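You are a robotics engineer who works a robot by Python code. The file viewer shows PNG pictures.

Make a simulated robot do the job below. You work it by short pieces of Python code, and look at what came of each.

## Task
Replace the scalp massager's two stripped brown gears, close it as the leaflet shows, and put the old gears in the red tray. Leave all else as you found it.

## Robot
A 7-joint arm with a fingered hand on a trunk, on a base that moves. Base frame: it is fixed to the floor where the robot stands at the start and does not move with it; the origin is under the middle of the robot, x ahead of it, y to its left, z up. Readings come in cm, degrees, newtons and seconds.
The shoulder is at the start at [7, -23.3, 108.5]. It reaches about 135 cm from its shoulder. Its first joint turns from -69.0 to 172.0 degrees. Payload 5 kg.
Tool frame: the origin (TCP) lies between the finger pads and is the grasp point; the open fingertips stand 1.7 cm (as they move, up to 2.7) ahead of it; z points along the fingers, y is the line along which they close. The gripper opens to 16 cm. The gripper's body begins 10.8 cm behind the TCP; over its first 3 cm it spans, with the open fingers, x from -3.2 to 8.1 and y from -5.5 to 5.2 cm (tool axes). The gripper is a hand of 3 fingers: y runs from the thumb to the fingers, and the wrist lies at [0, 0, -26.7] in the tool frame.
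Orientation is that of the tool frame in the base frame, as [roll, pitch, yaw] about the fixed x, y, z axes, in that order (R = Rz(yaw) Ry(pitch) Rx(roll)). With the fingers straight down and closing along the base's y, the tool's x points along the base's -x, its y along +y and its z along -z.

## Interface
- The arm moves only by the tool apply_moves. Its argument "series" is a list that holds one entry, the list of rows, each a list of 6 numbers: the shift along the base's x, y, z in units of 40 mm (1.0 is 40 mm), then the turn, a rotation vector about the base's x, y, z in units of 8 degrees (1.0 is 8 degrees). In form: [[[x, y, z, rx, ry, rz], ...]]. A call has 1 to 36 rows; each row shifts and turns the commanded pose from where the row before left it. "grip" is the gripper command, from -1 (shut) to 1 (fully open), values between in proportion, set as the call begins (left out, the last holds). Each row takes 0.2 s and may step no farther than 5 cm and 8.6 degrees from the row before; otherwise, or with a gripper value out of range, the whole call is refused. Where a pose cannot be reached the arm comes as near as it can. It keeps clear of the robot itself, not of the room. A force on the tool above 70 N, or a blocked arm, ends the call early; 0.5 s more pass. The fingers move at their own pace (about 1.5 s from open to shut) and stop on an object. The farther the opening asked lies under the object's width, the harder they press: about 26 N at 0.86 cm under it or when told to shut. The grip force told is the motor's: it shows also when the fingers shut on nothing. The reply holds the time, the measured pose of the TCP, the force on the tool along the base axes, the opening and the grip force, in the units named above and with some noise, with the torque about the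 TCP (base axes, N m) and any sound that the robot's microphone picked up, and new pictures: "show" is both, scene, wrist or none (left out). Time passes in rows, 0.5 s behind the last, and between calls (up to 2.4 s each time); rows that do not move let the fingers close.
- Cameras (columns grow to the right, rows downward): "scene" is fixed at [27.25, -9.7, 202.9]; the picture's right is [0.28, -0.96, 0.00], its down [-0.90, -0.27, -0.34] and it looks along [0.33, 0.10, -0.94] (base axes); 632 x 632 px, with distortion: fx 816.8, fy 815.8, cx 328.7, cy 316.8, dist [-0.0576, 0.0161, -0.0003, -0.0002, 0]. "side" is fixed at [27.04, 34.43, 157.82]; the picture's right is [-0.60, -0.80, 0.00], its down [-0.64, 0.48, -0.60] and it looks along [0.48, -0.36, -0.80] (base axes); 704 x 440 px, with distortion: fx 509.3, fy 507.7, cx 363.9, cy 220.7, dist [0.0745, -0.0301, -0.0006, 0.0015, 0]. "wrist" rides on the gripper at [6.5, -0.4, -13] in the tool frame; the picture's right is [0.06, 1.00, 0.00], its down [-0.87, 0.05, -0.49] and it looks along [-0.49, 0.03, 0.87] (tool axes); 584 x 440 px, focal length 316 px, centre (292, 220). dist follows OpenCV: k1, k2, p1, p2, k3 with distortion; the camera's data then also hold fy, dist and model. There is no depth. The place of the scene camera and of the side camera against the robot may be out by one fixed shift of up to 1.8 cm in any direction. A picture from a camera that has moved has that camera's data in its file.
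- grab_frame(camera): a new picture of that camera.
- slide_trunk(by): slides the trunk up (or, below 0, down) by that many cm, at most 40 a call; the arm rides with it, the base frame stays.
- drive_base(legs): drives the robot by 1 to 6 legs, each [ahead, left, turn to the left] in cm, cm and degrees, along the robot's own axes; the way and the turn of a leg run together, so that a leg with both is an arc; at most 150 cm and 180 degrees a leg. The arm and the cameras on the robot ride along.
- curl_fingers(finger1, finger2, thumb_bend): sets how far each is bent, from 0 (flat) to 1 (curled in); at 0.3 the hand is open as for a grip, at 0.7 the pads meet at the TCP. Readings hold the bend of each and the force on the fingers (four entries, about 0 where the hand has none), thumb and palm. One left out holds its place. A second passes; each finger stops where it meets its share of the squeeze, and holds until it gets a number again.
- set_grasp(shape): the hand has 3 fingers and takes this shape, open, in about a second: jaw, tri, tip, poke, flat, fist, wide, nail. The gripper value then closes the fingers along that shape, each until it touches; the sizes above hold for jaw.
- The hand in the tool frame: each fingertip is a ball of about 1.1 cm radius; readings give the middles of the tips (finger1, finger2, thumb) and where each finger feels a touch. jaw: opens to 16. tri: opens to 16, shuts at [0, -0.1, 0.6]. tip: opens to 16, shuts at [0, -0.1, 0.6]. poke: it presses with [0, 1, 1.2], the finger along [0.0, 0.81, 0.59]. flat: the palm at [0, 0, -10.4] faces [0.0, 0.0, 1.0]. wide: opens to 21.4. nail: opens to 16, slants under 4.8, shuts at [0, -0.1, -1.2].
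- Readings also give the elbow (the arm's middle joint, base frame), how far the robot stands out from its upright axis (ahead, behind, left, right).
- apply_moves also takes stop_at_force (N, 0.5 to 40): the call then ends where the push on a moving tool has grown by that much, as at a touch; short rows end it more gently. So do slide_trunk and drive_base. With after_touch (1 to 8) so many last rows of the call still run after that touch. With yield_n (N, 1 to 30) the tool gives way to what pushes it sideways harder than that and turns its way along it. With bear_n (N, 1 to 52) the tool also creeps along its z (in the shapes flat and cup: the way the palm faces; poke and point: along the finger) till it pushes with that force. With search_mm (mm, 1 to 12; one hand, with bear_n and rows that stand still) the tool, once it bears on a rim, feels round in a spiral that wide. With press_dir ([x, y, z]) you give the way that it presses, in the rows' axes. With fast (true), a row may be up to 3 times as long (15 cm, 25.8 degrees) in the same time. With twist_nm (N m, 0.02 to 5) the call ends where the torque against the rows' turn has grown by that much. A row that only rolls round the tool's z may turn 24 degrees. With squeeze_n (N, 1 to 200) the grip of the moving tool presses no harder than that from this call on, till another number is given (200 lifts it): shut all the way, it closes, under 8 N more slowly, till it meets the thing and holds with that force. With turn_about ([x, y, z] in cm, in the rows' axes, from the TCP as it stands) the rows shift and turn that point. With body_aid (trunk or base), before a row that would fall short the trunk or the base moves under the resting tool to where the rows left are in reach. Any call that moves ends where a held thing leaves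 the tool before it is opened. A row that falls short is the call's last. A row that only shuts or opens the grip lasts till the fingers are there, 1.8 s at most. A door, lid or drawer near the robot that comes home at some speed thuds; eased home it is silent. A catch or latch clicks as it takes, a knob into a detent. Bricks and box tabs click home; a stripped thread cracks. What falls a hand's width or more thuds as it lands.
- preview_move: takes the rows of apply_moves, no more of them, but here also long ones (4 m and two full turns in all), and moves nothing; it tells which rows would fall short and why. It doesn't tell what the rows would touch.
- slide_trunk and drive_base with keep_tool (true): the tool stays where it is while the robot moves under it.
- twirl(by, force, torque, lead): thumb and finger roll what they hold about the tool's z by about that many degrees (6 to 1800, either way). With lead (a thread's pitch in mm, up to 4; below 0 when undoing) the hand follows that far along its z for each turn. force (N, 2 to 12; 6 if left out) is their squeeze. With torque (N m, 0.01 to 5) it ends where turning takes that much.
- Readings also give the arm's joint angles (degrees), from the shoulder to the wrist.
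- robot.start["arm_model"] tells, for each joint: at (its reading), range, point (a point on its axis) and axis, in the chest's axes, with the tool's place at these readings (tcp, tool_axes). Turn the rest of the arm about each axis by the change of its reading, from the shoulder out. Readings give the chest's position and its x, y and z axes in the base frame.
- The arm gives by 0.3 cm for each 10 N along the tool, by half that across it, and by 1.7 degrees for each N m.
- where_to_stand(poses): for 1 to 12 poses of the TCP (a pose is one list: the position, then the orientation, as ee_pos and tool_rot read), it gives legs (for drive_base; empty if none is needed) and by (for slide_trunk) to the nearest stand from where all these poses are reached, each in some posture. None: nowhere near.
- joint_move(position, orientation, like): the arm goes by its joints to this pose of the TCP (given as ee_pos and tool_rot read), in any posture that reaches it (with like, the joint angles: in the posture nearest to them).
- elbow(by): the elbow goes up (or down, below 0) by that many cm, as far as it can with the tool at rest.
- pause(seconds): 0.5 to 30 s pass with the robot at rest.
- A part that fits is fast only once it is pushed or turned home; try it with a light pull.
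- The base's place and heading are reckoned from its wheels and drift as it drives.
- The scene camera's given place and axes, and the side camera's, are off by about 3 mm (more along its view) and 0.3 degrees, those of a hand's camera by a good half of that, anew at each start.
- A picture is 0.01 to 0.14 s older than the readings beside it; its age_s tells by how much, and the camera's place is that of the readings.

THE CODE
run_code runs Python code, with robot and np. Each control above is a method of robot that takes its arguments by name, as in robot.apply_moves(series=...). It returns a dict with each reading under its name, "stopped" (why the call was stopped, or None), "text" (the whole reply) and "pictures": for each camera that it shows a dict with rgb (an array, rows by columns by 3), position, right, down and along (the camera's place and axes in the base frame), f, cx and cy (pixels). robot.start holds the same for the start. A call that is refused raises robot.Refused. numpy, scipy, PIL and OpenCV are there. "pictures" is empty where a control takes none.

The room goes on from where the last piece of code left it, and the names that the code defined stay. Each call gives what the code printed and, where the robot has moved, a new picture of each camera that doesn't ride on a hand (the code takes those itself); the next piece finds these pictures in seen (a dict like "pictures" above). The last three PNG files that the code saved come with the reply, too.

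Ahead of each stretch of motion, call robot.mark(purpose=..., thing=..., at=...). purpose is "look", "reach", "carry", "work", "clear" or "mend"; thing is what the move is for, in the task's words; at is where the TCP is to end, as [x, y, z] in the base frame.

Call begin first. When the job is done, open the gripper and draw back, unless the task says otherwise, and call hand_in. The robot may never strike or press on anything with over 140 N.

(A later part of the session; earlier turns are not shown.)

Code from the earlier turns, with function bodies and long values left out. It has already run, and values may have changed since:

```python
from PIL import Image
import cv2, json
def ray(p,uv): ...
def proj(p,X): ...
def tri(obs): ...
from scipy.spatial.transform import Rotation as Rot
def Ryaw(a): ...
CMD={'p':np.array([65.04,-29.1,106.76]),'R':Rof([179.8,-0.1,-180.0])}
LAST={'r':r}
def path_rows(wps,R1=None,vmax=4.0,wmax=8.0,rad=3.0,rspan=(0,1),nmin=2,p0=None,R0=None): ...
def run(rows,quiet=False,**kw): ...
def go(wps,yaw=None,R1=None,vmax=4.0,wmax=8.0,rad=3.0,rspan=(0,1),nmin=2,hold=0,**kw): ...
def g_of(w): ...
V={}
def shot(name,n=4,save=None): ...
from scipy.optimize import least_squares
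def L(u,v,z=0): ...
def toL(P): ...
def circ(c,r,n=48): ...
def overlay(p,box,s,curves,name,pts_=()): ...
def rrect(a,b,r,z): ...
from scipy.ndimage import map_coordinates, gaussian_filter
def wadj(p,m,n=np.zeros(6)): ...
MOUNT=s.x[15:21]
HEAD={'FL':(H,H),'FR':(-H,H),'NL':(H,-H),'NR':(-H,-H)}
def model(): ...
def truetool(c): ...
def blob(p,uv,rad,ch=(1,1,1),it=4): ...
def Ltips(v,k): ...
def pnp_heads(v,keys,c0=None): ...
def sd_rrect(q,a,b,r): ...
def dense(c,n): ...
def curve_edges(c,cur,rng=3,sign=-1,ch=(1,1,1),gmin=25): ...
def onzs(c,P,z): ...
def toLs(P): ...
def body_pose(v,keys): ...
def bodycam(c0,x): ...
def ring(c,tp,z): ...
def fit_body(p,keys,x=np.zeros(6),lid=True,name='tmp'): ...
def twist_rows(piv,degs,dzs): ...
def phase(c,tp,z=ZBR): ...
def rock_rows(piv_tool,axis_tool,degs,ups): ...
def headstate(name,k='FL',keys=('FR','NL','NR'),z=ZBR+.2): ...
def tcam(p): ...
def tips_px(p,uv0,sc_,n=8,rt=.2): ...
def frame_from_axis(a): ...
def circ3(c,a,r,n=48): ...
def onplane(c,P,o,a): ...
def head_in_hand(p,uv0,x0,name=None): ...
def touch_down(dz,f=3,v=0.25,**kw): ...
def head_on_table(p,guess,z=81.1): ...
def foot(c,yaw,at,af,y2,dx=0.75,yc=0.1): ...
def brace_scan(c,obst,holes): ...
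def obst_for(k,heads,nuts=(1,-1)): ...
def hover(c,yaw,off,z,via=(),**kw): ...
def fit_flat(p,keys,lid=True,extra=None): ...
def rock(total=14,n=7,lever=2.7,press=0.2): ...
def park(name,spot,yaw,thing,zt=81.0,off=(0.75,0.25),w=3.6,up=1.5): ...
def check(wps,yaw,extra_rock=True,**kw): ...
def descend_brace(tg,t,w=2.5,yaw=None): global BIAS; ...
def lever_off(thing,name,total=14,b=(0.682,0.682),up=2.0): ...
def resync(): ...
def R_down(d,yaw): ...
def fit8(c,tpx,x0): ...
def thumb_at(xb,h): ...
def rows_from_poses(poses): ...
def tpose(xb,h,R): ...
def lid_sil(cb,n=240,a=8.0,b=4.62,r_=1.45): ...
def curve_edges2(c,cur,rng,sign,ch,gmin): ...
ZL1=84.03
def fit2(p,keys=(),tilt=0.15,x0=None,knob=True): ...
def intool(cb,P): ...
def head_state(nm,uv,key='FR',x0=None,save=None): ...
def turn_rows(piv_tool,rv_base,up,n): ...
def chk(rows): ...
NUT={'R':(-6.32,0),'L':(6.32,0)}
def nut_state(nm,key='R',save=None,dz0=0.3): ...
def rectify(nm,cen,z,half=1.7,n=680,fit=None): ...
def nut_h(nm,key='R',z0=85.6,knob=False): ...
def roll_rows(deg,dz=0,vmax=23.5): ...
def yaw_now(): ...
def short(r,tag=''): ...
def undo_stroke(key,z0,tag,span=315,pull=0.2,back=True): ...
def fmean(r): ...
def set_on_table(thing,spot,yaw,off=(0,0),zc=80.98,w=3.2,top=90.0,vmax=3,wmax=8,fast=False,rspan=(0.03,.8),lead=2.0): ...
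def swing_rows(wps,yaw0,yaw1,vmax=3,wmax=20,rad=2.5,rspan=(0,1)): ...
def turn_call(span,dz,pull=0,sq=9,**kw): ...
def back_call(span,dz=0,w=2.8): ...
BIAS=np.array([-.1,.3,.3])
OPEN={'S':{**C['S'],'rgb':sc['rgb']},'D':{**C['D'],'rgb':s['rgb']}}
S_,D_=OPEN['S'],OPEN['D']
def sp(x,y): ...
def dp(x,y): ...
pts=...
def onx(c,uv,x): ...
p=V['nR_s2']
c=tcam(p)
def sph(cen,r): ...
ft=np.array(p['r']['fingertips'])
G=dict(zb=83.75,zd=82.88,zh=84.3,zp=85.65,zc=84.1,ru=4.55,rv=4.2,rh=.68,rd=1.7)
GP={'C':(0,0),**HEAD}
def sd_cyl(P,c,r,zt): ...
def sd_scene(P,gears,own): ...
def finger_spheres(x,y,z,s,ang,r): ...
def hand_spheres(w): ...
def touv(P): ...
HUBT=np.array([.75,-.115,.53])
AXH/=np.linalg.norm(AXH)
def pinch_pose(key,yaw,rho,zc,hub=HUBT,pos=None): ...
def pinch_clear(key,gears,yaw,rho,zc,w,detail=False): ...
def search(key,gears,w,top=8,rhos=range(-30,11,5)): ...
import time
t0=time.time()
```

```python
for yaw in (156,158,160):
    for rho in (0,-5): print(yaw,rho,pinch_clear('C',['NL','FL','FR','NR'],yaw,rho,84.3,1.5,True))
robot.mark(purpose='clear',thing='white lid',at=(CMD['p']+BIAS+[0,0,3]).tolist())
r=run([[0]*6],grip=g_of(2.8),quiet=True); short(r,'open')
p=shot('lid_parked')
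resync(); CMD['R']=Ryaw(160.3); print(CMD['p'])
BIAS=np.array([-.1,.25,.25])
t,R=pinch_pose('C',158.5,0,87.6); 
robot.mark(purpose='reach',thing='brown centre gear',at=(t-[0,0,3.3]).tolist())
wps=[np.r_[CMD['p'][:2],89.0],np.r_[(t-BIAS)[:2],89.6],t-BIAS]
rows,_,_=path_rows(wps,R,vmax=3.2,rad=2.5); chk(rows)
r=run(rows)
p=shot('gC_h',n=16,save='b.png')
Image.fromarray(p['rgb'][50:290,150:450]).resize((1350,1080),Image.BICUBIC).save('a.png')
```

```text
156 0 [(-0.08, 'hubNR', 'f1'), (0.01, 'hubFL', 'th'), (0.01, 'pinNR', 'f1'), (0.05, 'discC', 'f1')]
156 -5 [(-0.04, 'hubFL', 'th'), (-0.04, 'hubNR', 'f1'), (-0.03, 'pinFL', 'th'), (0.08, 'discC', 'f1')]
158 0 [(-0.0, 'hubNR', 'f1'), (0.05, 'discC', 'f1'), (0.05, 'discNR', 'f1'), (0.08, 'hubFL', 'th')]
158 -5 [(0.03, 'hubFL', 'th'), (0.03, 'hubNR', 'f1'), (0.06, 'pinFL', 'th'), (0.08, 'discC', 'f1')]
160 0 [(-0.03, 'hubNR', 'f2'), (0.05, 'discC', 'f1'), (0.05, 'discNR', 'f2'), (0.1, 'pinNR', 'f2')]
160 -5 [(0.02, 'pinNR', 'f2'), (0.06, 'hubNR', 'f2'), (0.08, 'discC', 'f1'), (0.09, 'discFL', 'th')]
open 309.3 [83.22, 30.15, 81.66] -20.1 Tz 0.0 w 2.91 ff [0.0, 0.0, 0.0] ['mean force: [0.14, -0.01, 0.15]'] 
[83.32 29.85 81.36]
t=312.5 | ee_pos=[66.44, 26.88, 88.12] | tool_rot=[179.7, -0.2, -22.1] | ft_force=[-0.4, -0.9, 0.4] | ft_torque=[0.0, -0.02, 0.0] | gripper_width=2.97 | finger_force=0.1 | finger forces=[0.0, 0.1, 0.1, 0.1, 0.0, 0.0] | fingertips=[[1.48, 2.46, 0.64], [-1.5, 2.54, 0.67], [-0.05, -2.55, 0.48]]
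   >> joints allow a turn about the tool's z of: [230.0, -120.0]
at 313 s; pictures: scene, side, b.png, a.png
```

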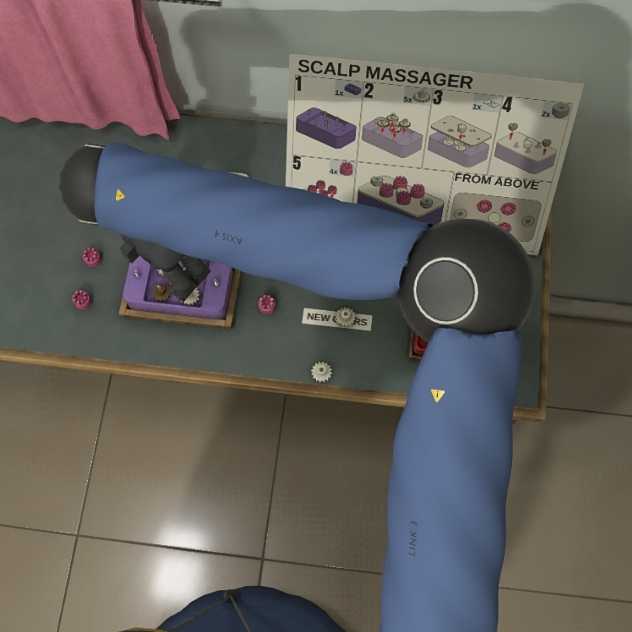

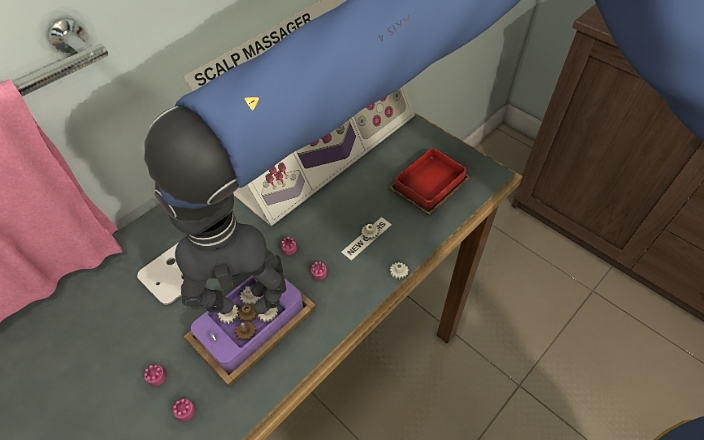

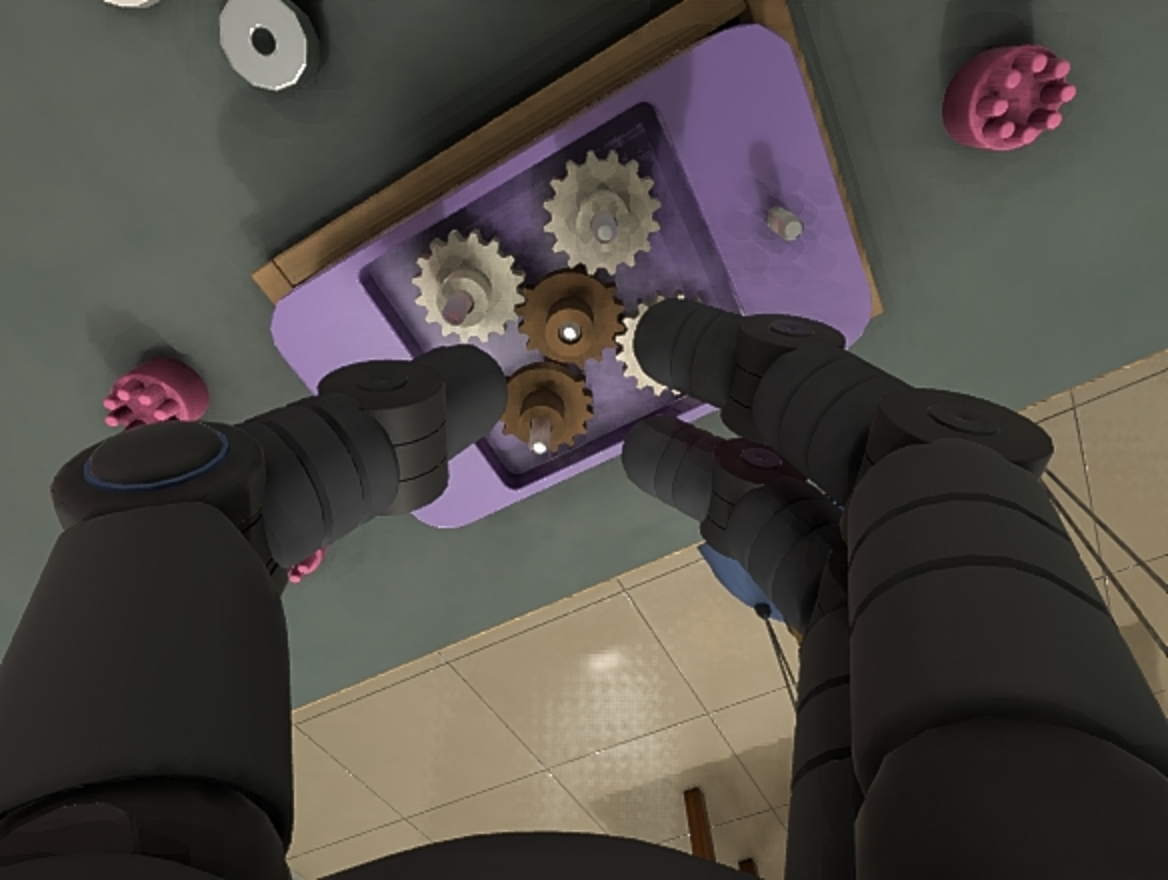

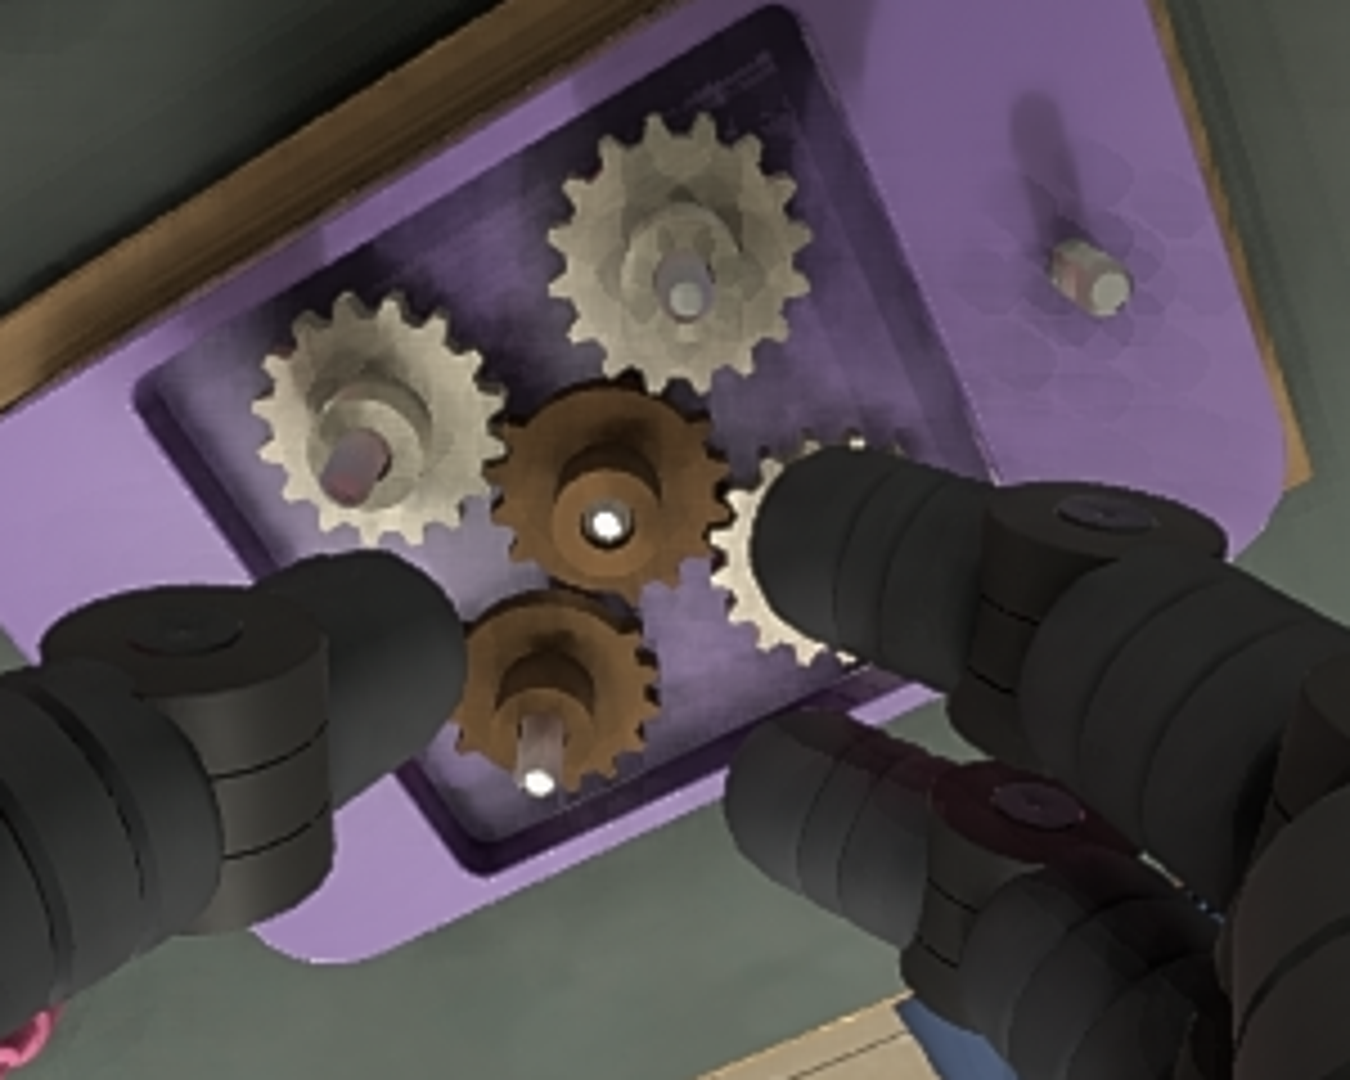

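```python
p=V['gC_h']; x0,_,_=fit2(V['lid_h']); print(x0, ZL1)
cb=bodycam(wadj(p,MOUNT),np.array([-.15,.04,.05,0,0,0]))
cur=[(rrect(8,4.6,1.44,83.7),0),(rrect(4.55,4.2,.3,83.7),0)]
for k,c in GP.items(): cur+=[(circ(L(*c,82.88),1.7),1),(circ(L(*c,84.3),.68),2),(circ(L(*c,84.1 if k=='C' else 85.65),.18),4)]
cur+=[(circ(L(-6.32,0,85.15),.2),4)]
overlay(cb,(125,0,450,275),4,cur,'a.png')
```

```text
[-0.08633024  0.05096888  0.06872838 -0.08305307 -0.14087156 -0.18380715] 84.03
at 313 s; pictures: a.png
```

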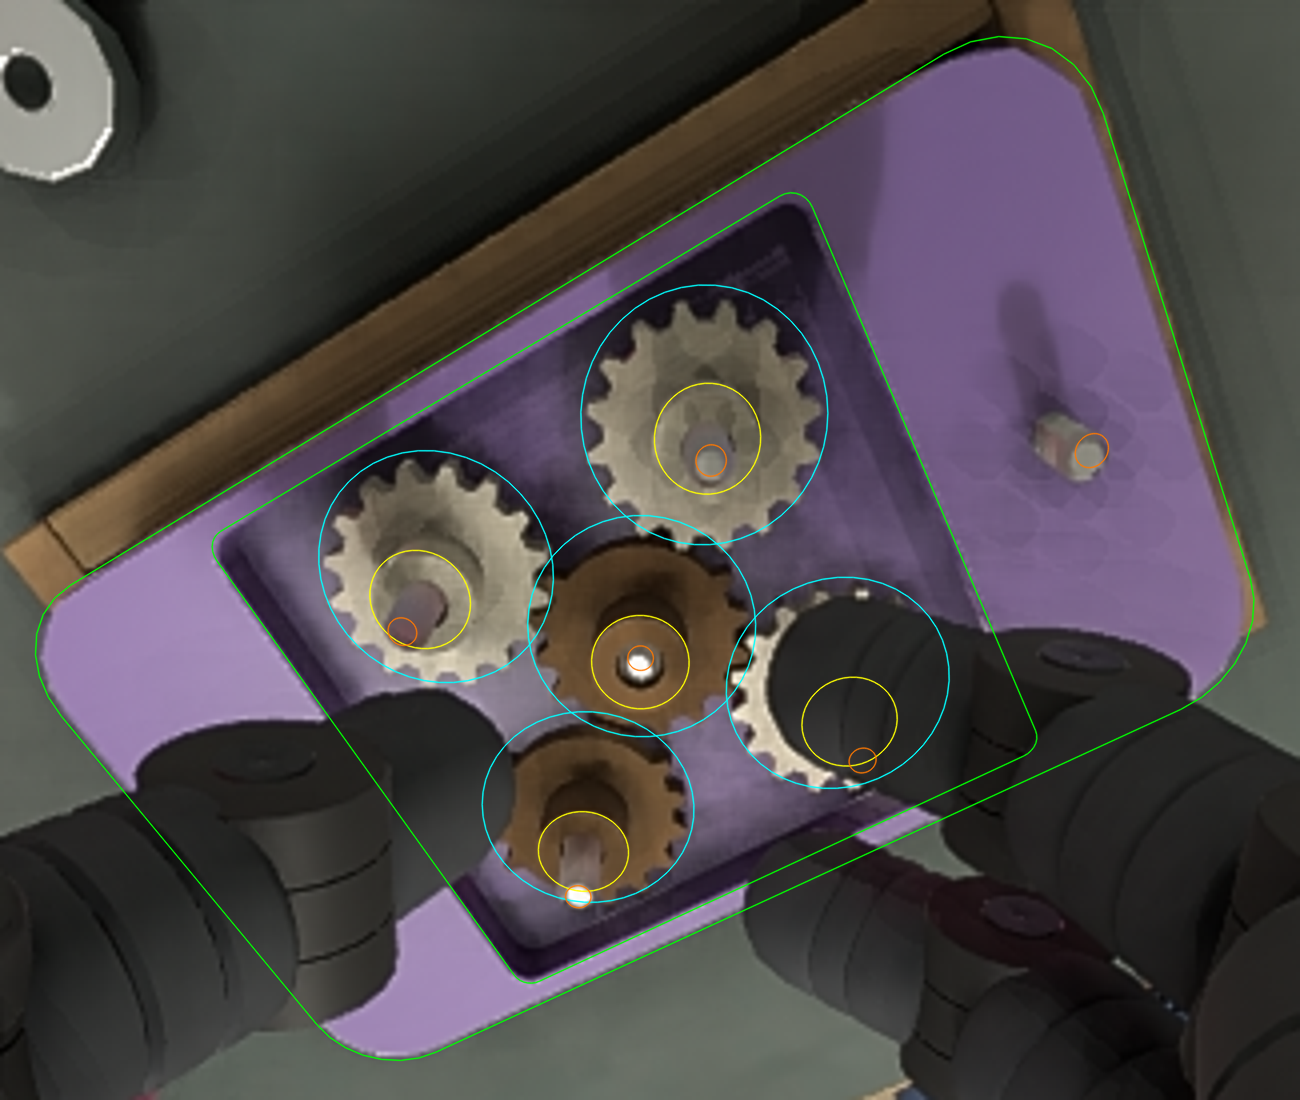

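```python
def finger_mask(p):
    f=p['rgb'].astype(float); g=gaussian_filter(f,(1,1,0))
    return (g.max(2)-g.min(2)<14)&(g.mean(2)<85)
def open_edges(cb,zb,ru,rv,rng):
    top=dense(rrect(8.0,4.6,1.44,zb),240); nrm=np.roll(top,-1,0)-np.roll(top,1,0); nrm=np.c_[nrm[:,1],-nrm[:,0],0*nrm[:,0]]
    if np.mean(np.sum(nrm*(top-top.mean(0)),1))<0: nrm=-nrm
    vis=np.sum(nrm*(cb['position']-top),1)>0
    P,ok=curve_edges2(cb,top,rng,-1,(.6,-.2,1),14); E1=P[ok&~vis]; E1v=P[ok&vis]
    P,ok=curve_edges2(cb,dense(rrect(ru,rv,.3,zb),160),rng,1,(.6,-.2,1),14); E2=P[ok]
    return E1,E1v,E2
p=V['gC_h']; c=wadj(p,MOUNT)
q=np.array([-.15,.04,.05,0,0,0,83.6,4.5,4.15,84.3])
tips={'NL':blob(p,(269.2,223.7),2.9),'FR':blob(p,(302.2,115.6),3.3),'C':blob(p,(284.3,166.2),2.9),'sR':blob(p,(396.4,114.3),4.2)}; print(tips)
for it in range(3):
    cb=bodycam(c,q[:6]); E1,E1v,E2=open_edges(cb,q[6],q[7],q[8],4 if it==0 else 2)
    def res(q):
        cb=bodycam(c,q[:6])
        e=[sd_rrect(toLs(onzs(cb,np.r_[E1,E1v],q[6])),8,4.6,1.44)/.05,sd_rrect(toLs(onzs(cb,E2,q[6])),q[7],q[8],.3)/.05,np.repeat(q[3:5]/.45,9),np.repeat(q[2]/.08,4)]
        for k,P in dict(NL=L(2.2,-2.2,85.65),FR=L(-2.2,2.2,85.65),C=L(0,0,q[9]),sR=L(-6.32,0,85.15)).items(): e.append(np.tile((proj(cb,P)-tips[k])/.7,3))
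        return np.concatenate(e)
    q=least_squares(res,q,loss='cauchy').x
print(np.round(q,2),len(E1),len(E1v),len(E2)); cb=bodycam(c,q[:6])
for k,P in dict(NL=L(2.2,-2.2,85.65),FR=L(-2.2,2.2,85.65),C=L(0,0,q[9]),sR=L(-6.32,0,85.15)).items(): print(k,np.round(proj(cb,P)-tips[k],2))
def rect_cb(cb,cen,z,half,n):
    g=np.linspace(-half,half,n); U,Vv=np.meshgrid(g,g)
    P=np.array([L(cen[0],cen[1],z)])+(-U.ravel()[:,None])*(L(1,0,0)-L(0,0,0))+(-Vv.ravel()[:,None])*(L(0,1,0)-L(0,0,0))
    uv=proj(cb,P).reshape(n,n,2).astype(np.float32); return cv2.remap(cb['rgb'],uv[...,0],uv[...,1],cv2.INTER_CUBIC)
im=rect_cb(cb,(0,0),82.88,4.8,1201)
for k,cc in GP.items():
    o=(int(600-cc[0]*125),int(600-cc[1]*125)); cv2.circle(im,o,int(1.65*125),(0,255,255),1); cv2.circle(im,o,int(.68*125),(255,255,0),1)
Image.fromarray(im).save('a.png')
```

```text
{'NL': array([269.34205649, 223.5466688 ]), 'FR': array([302.09149417, 116.017877  ]), 'C': array([284.41576868, 166.30569823]), 'sR': array([396.27028598, 114.43232684])}
[-2.400e-01  8.000e-02 -3.000e-02  3.000e-02  6.000e-02 -4.000e-02
  8.355e+01  4.600e+00  4.200e+00  8.429e+01] 122 67 120
NL [-0.53  0.84]
FR [-0.28  0.34]
C [-0.15 -0.01]
sR [-0.04 -0.5 ]
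at 313 s; pictures: a.png
```

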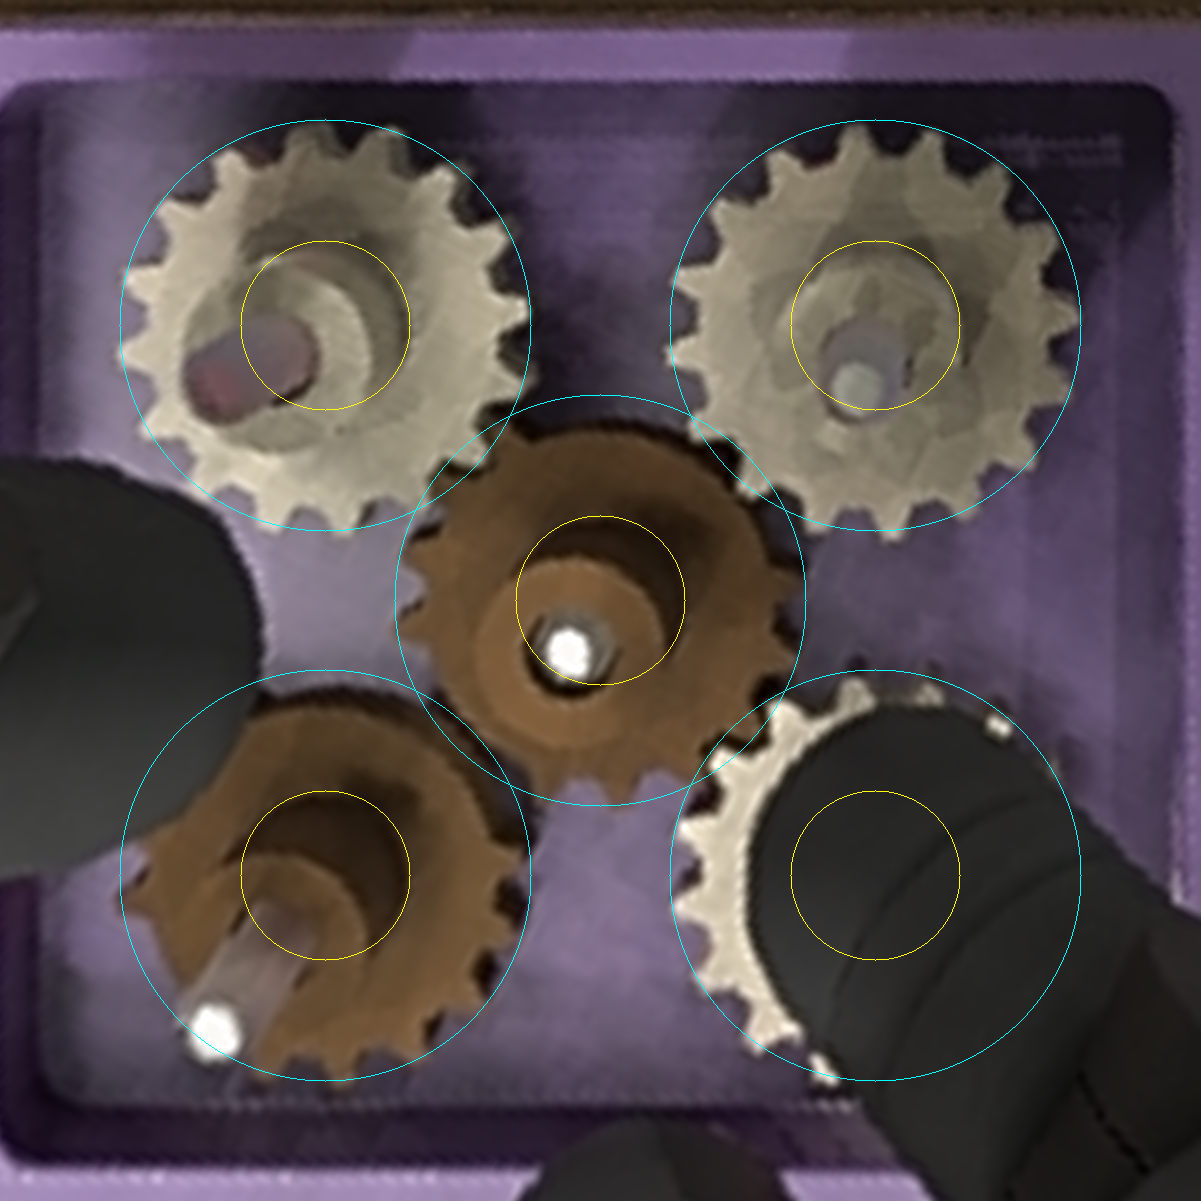

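```python
G.update(zb=83.55,zd=82.88,zh=84.22,zc=84.29,ru=4.6,rv=4.2,rh=.7,rd=1.66)
def fit_open(p,x0=None,tilt=.15):
    c=wadj(p,MOUNT); x=np.array(XB if x0 is None else x0,float)
    for it in range(3):
        cb=bodycam(c,x); E1,E1v,E2=open_edges(cb,G['zb'],G['ru'],G['rv'],5 if it==0 else 2)
        def res(x):
            cb=bodycam(c,x)
            return np.r_[sd_rrect(toLs(onzs(cb,np.r_[E1,E1v],G['zb'])),8,4.6,1.44)/.05,sd_rrect(toLs(onzs(cb,E2,G['zb'])),G['ru'],G['rv'],.3)/.05,np.repeat(x[3:5]/tilt/3,9),np.repeat(x[:3]/.5,2)]
        x=least_squares(res,x,loss='soft_l1' if it==0 else 'cauchy').x
    cb=bodycam(c,x); t,R=truetool(cb); return x,cb,t,R
XB=np.array([-.2,.06,0,0,0,0.])
def yaw_of(R):
    e=R.apply([1,0,0]); return np.degrees(np.arctan2(e[1],e[0]))+180
def aim(tg,Rg,t,R,tilt=True):
    "commanded pose that brings the true pose (t,R) to (tg,Rg)"
    dR=Rg*R.inv()
    if not tilt: dR=Rot.from_euler('z',dR.as_rotvec()[2])
    return CMD['p']+tg-t,dR*CMD['R']
x,cb,t,R=fit_open(V['gC_h']); print(np.round(x,2),np.round(t,2),yaw_of(R),np.round(R.as_euler('xyz',degrees=True),1))
for yaw in (157,158,159,160):
    for rho in (0,-3,-5): print(yaw,rho,pinch_clear('C',['NL','FL','FR','NR'],yaw,rho,84.22,1.5,True))
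```

```text
[-0.24  0.09 -0.03 -0.05  0.05 -0.01] [66.68 26.82 88.17] 157.91312922537603 [179.7  -0.2 -22.1]
157 0 [(-0.06, 'hubNR', 'f1'), (-0.03, 'discC', 'f1'), (-0.03, 'discNR', 'f1'), (0.02, 'hubFL', 'th')]
157 -3 [(-0.04, 'hubNR', 'f1'), (-0.01, 'discNR', 'f1'), (-0.0, 'discC', 'f1'), (-0.0, 'hubFL', 'th')]
157 -5 [(-0.02, 'hubFL', 'th'), (-0.02, 'hubNR', 'f1'), (-0.02, 'pinFL', 'th'), (0.01, 'discFL', 'th')]
158 0 [(-0.03, 'discC', 'f1'), (-0.03, 'discNR', 'f1'), (-0.02, 'hubNR', 'f1'), (0.06, 'discFL', 'th')]
158 -3 [(-0.01, 'discNR', 'f1'), (-0.0, 'discC', 'f1'), (-0.0, 'hubNR', 'f1'), (0.03, 'discFL', 'th')]
158 -5 [(0.01, 'discFL', 'th'), (0.01, 'discNR', 'f1'), (0.01, 'hubFL', 'th'), (0.01, 'hubNR', 'f1')]
159 0 [(-0.03, 'discC', 'f1'), (-0.02, 'discNR', 'f2'), (-0.0, 'hubNR', 'f2'), (0.06, 'discFL', 'th')]
159 -3 [(-0.01, 'discNR', 'f1'), (-0.0, 'discC', 'f1'), (0.03, 'discFL', 'th'), (0.04, 'hubNR', 'f1')]
159 -5 [(0.01, 'discFL', 'th'), (0.01, 'discNR', 'f1'), (0.02, 'discC', 'f1'), (0.04, 'hubFL', 'th')]
160 0 [(-0.05, 'hubNR', 'f2'), (-0.03, 'discC', 'f1'), (-0.03, 'discNR', 'f2'), (0.06, 'discFL', 'th')]
160 -3 [(-0.0, 'discC', 'f1'), (-0.0, 'discNR', 'f1'), (-0.0, 'hubNR', 'f2'), (0.03, 'discFL', 'th')]
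160 -5 [(0.01, 'discFL', 'th'), (0.01, 'discNR', 'f1'), (0.01, 'pinNR', 'f2'), (0.02, 'discC', 'f1')]
at 313 s; pictures: none, as the robot has not moved
```

```python
XB=x.copy(); XB[2:]=0
tg,Rg=pinch_pose('C',159.3,-2,84.28); pc,Rc=aim(tg,Rg,t,R); print(np.round(pc-CMD['p'],2))
r=go([pc+[0,0,2.8],pc+[0,0,.9]],R1=Rc,rspan=(0,.3),vmax=.5,rad=.2,grip=g_of(1.5),stop_at_force=3)
p=shot('gC_1',n=8,save='b.png'); x,cb,t,R=fit_open(p); print(np.round(x,2),np.round(t-tg,2),yaw_of(R),np.round(intool(cb,L(0,0,84.22)),2))
Image.fromarray(p['rgb'][90:270,180:400]).resize((1320,1080),Image.BICUBIC).save('a.png')
```

```text
[-0.33  0.1  -3.33]
t=314.2 | ee_pos=[66.1, 26.99, 85.89] | tool_rot=[179.0, 1.6, -20.4] | ft_force=[0.1, 0.2, 0.5] | ft_torque=[-0.03, -0.02, 0.04] | gripper_width=1.31 | finger_force=0.1 | finger forces=[0.0, 0.1, 0.0, 0.1, 0.1, 0.0] | fingertips=[[1.49, 1.74, 0.67], [-1.45, 1.77, 0.72], [0.0, -1.98, 0.56]]
   >> joints allow a turn about the tool's z of: [240.0, -120.0]
[-0.26  0.06  0.13  0.03 -0.08 -0.06] [-0.03  0.03  0.84] 159.6167529173902 [ 0.81 -0.11  1.43]
at 314 s; pictures: scene, side, b.png, a.png
```

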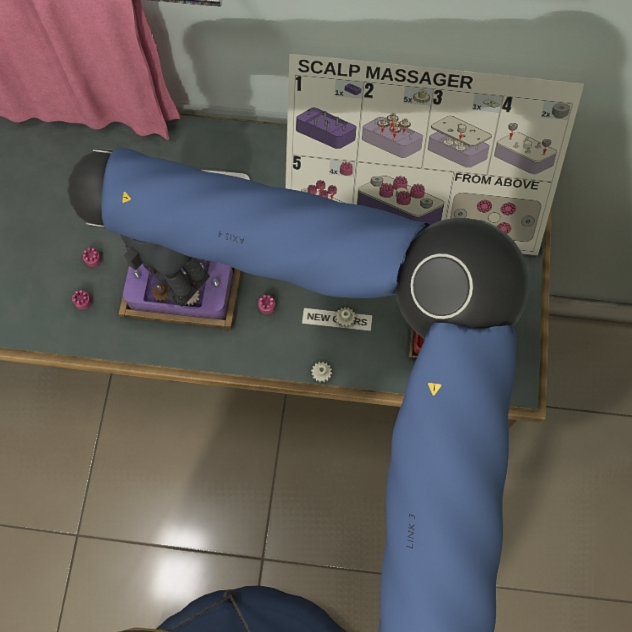

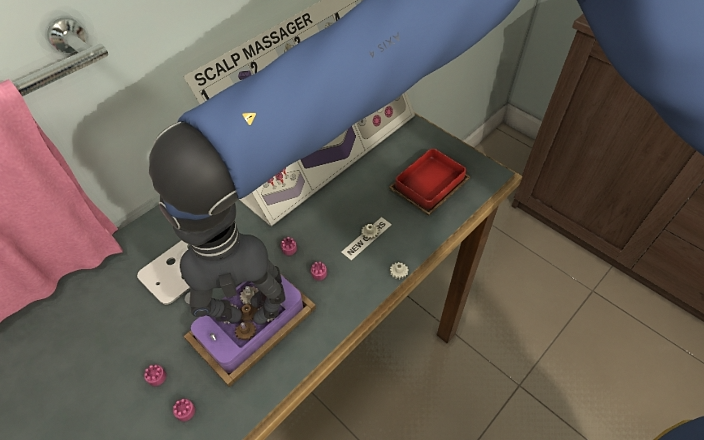

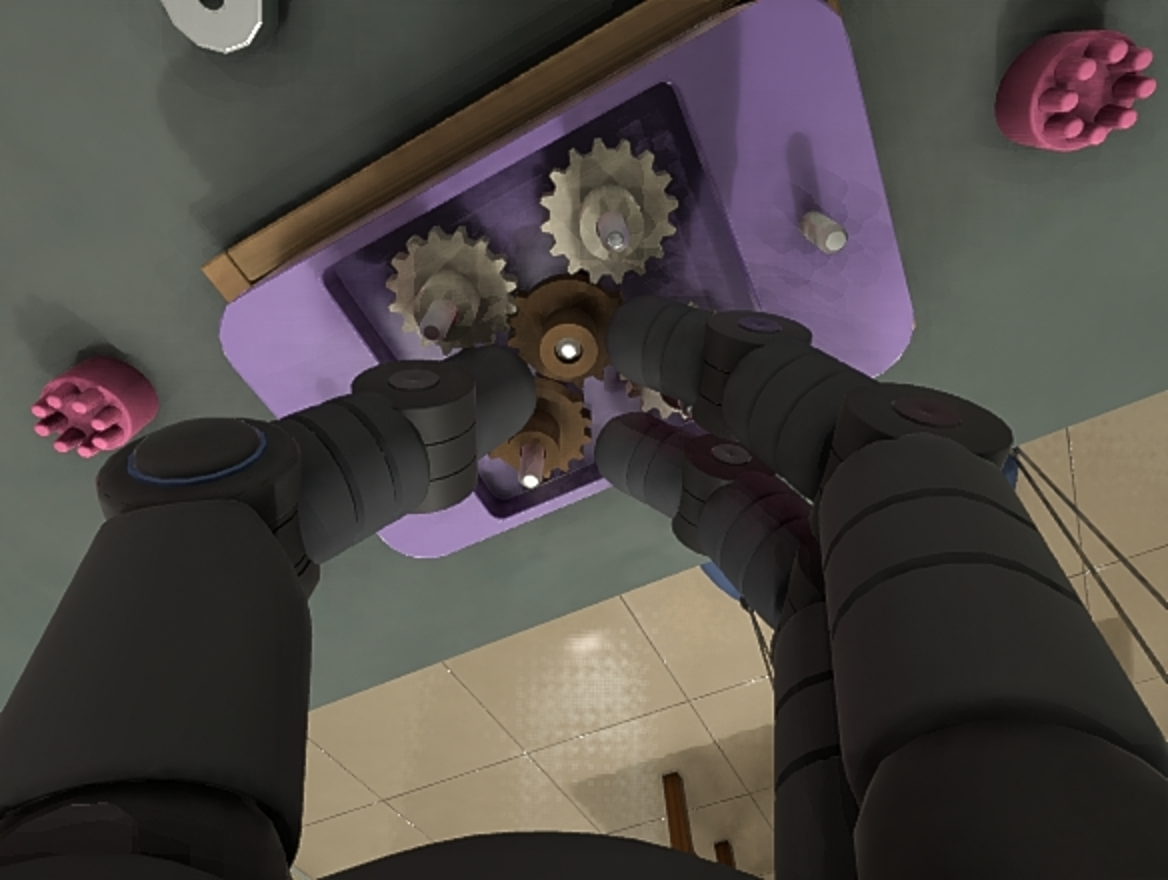

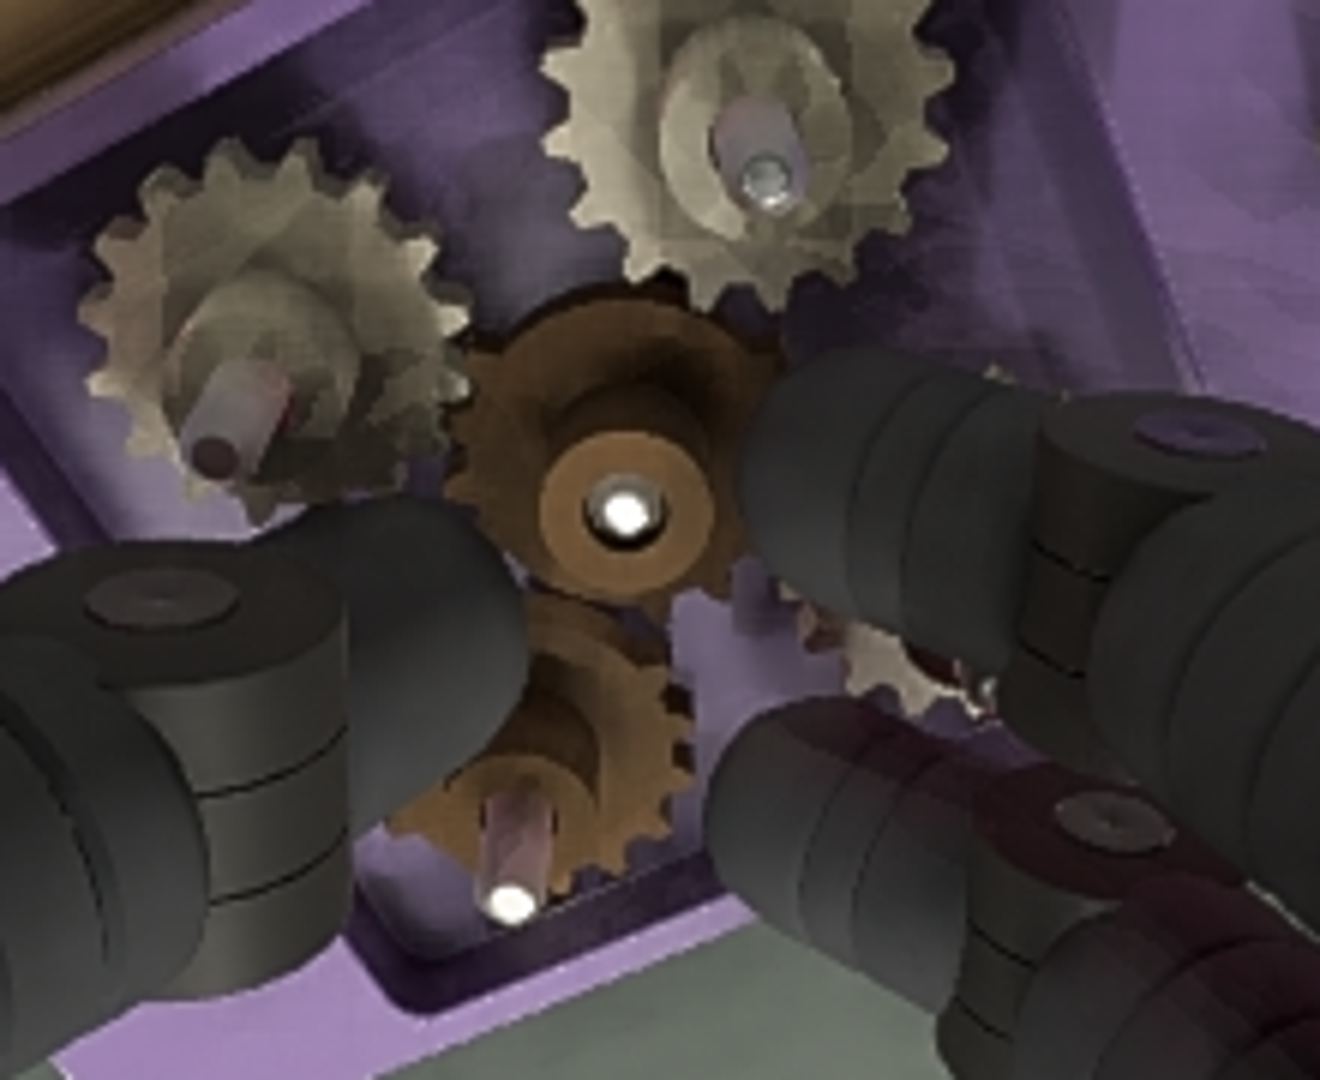

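```python
BIAS=np.array(LAST['r']['ee_pos'])-CMD['p']; BIAS[2]-=.05; print(BIAS)
r=touch_down(.9,f=2.5,v=.23)
r=run([[0]*6],grip=g_of(.3),squeeze_n=5)
p=shot('gC_2',n=8,save='b.png'); x,cb,t,R=fit_open(p); print(np.round(x,2),np.round(t-tg,2),yaw_of(R),np.round(intool(cb,L(0,0,84.22)),2))
robot.mark(purpose='carry',thing='brown centre gear: lift it off its pin',at=(CMD['p']+BIAS+[0,0,4]).tolist())
if min(r['finger forces'][0],r['finger forces'][4])>1.2:
    r=run([[0,0,d/4,0,0,0] for d in (.1,.2,.3,.3)])
p=shot('gC_3',n=8,save='c.png')
Image.fromarray(np.hstack([np.array(Image.fromarray(V[k]['rgb'][110:250,225:345]).resize((660,770),Image.BICUBIC)) for k in('gC_2','gC_3')])).save('a.png')
```

```text
[0.00555628 0.20582094 0.39363749]
t=315.5 | ee_pos=[66.03, 26.98, 85.29] | tool_rot=[179.2, 1.5, -20.3] | ft_force=[-0.2, -0.3, 0.6] | ft_torque=[0.01, -0.01, 0.01] | gripper_width=1.35 | finger_force=0.0 | finger forces=[0.0, 0.0, 0.0, 0.1, 1.2, 0.0] | fingertips=[[1.49, 1.74, 0.67], [-1.45, 1.77, 0.72], [0.0, -1.98, 0.56]]
   >> touch: [-, -, [0.71, -2.26, 1.91]]
   >> joints allow a turn about the tool's z of: [240.0, -120.0]
   >> stopped in row 4: the force on the tool changed by as much as was asked; the commanded pose now lies on the row's line, as far along as the tool got
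   STOPPED: stopped in row 4: the force on the tool changed by as much as was asked; the commanded pose now lies on the row's line, as far along as the tool got
t=316.4 | ee_pos=[66.03, 27.06, 85.2] | tool_rot=[179.1, 1.5, -20.3] | ft_force=[0.1, 0.0, 0.6] | ft_torque=[0.01, -0.01, 0.0] | gripper_width=0.35 | finger_force=4.7 | finger forces=[3.8, 0.0, 0.0, 0.0, 3.6, 0.1] | fingertips=[[1.56, 1.44, 0.68], [-1.44, 0.75, 0.57], [-0.03, -1.44, 0.42]]
   >> mean force: [0.01, 0.32, 1.08]
   >> touch: [[1.36, 0.56, 0.73], -, [0.51, -0.63, 0.71]]
   >> joints allow a turn about the tool's z of: [240.0, -120.0]
[-0.27  0.13 -0.04  0.09 -0.07  0.04] [-0.01  0.04  0.47] 159.5534841486279 [ 0.79 -0.09  1.06]
t=317.6 | ee_pos=[66.09, 26.97, 86.23] | tool_rot=[179.1, 1.5, -20.3] | ft_force=[0.6, -0.1, -0.9] | ft_torque=[-0.03, 0.04, 0.0] | gripper_width=0.36 | finger_force=4.3 | finger forces=[4.0, 0.0, 0.1, 0.0, 4.1, 0.0] | fingertips=[[1.56, 1.44, 0.68], [-1.44, 0.75, 0.57], [-0.03, -1.44, 0.42]]
   >> touch: [[1.18, 0.62, 0.66], -, [0.56, -0.61, 0.69]]
   >> joints allow a turn about the tool's z of: [240.0, -120.0]
at 318 s; pictures: scene, side, b.png, c.png, a.png
```

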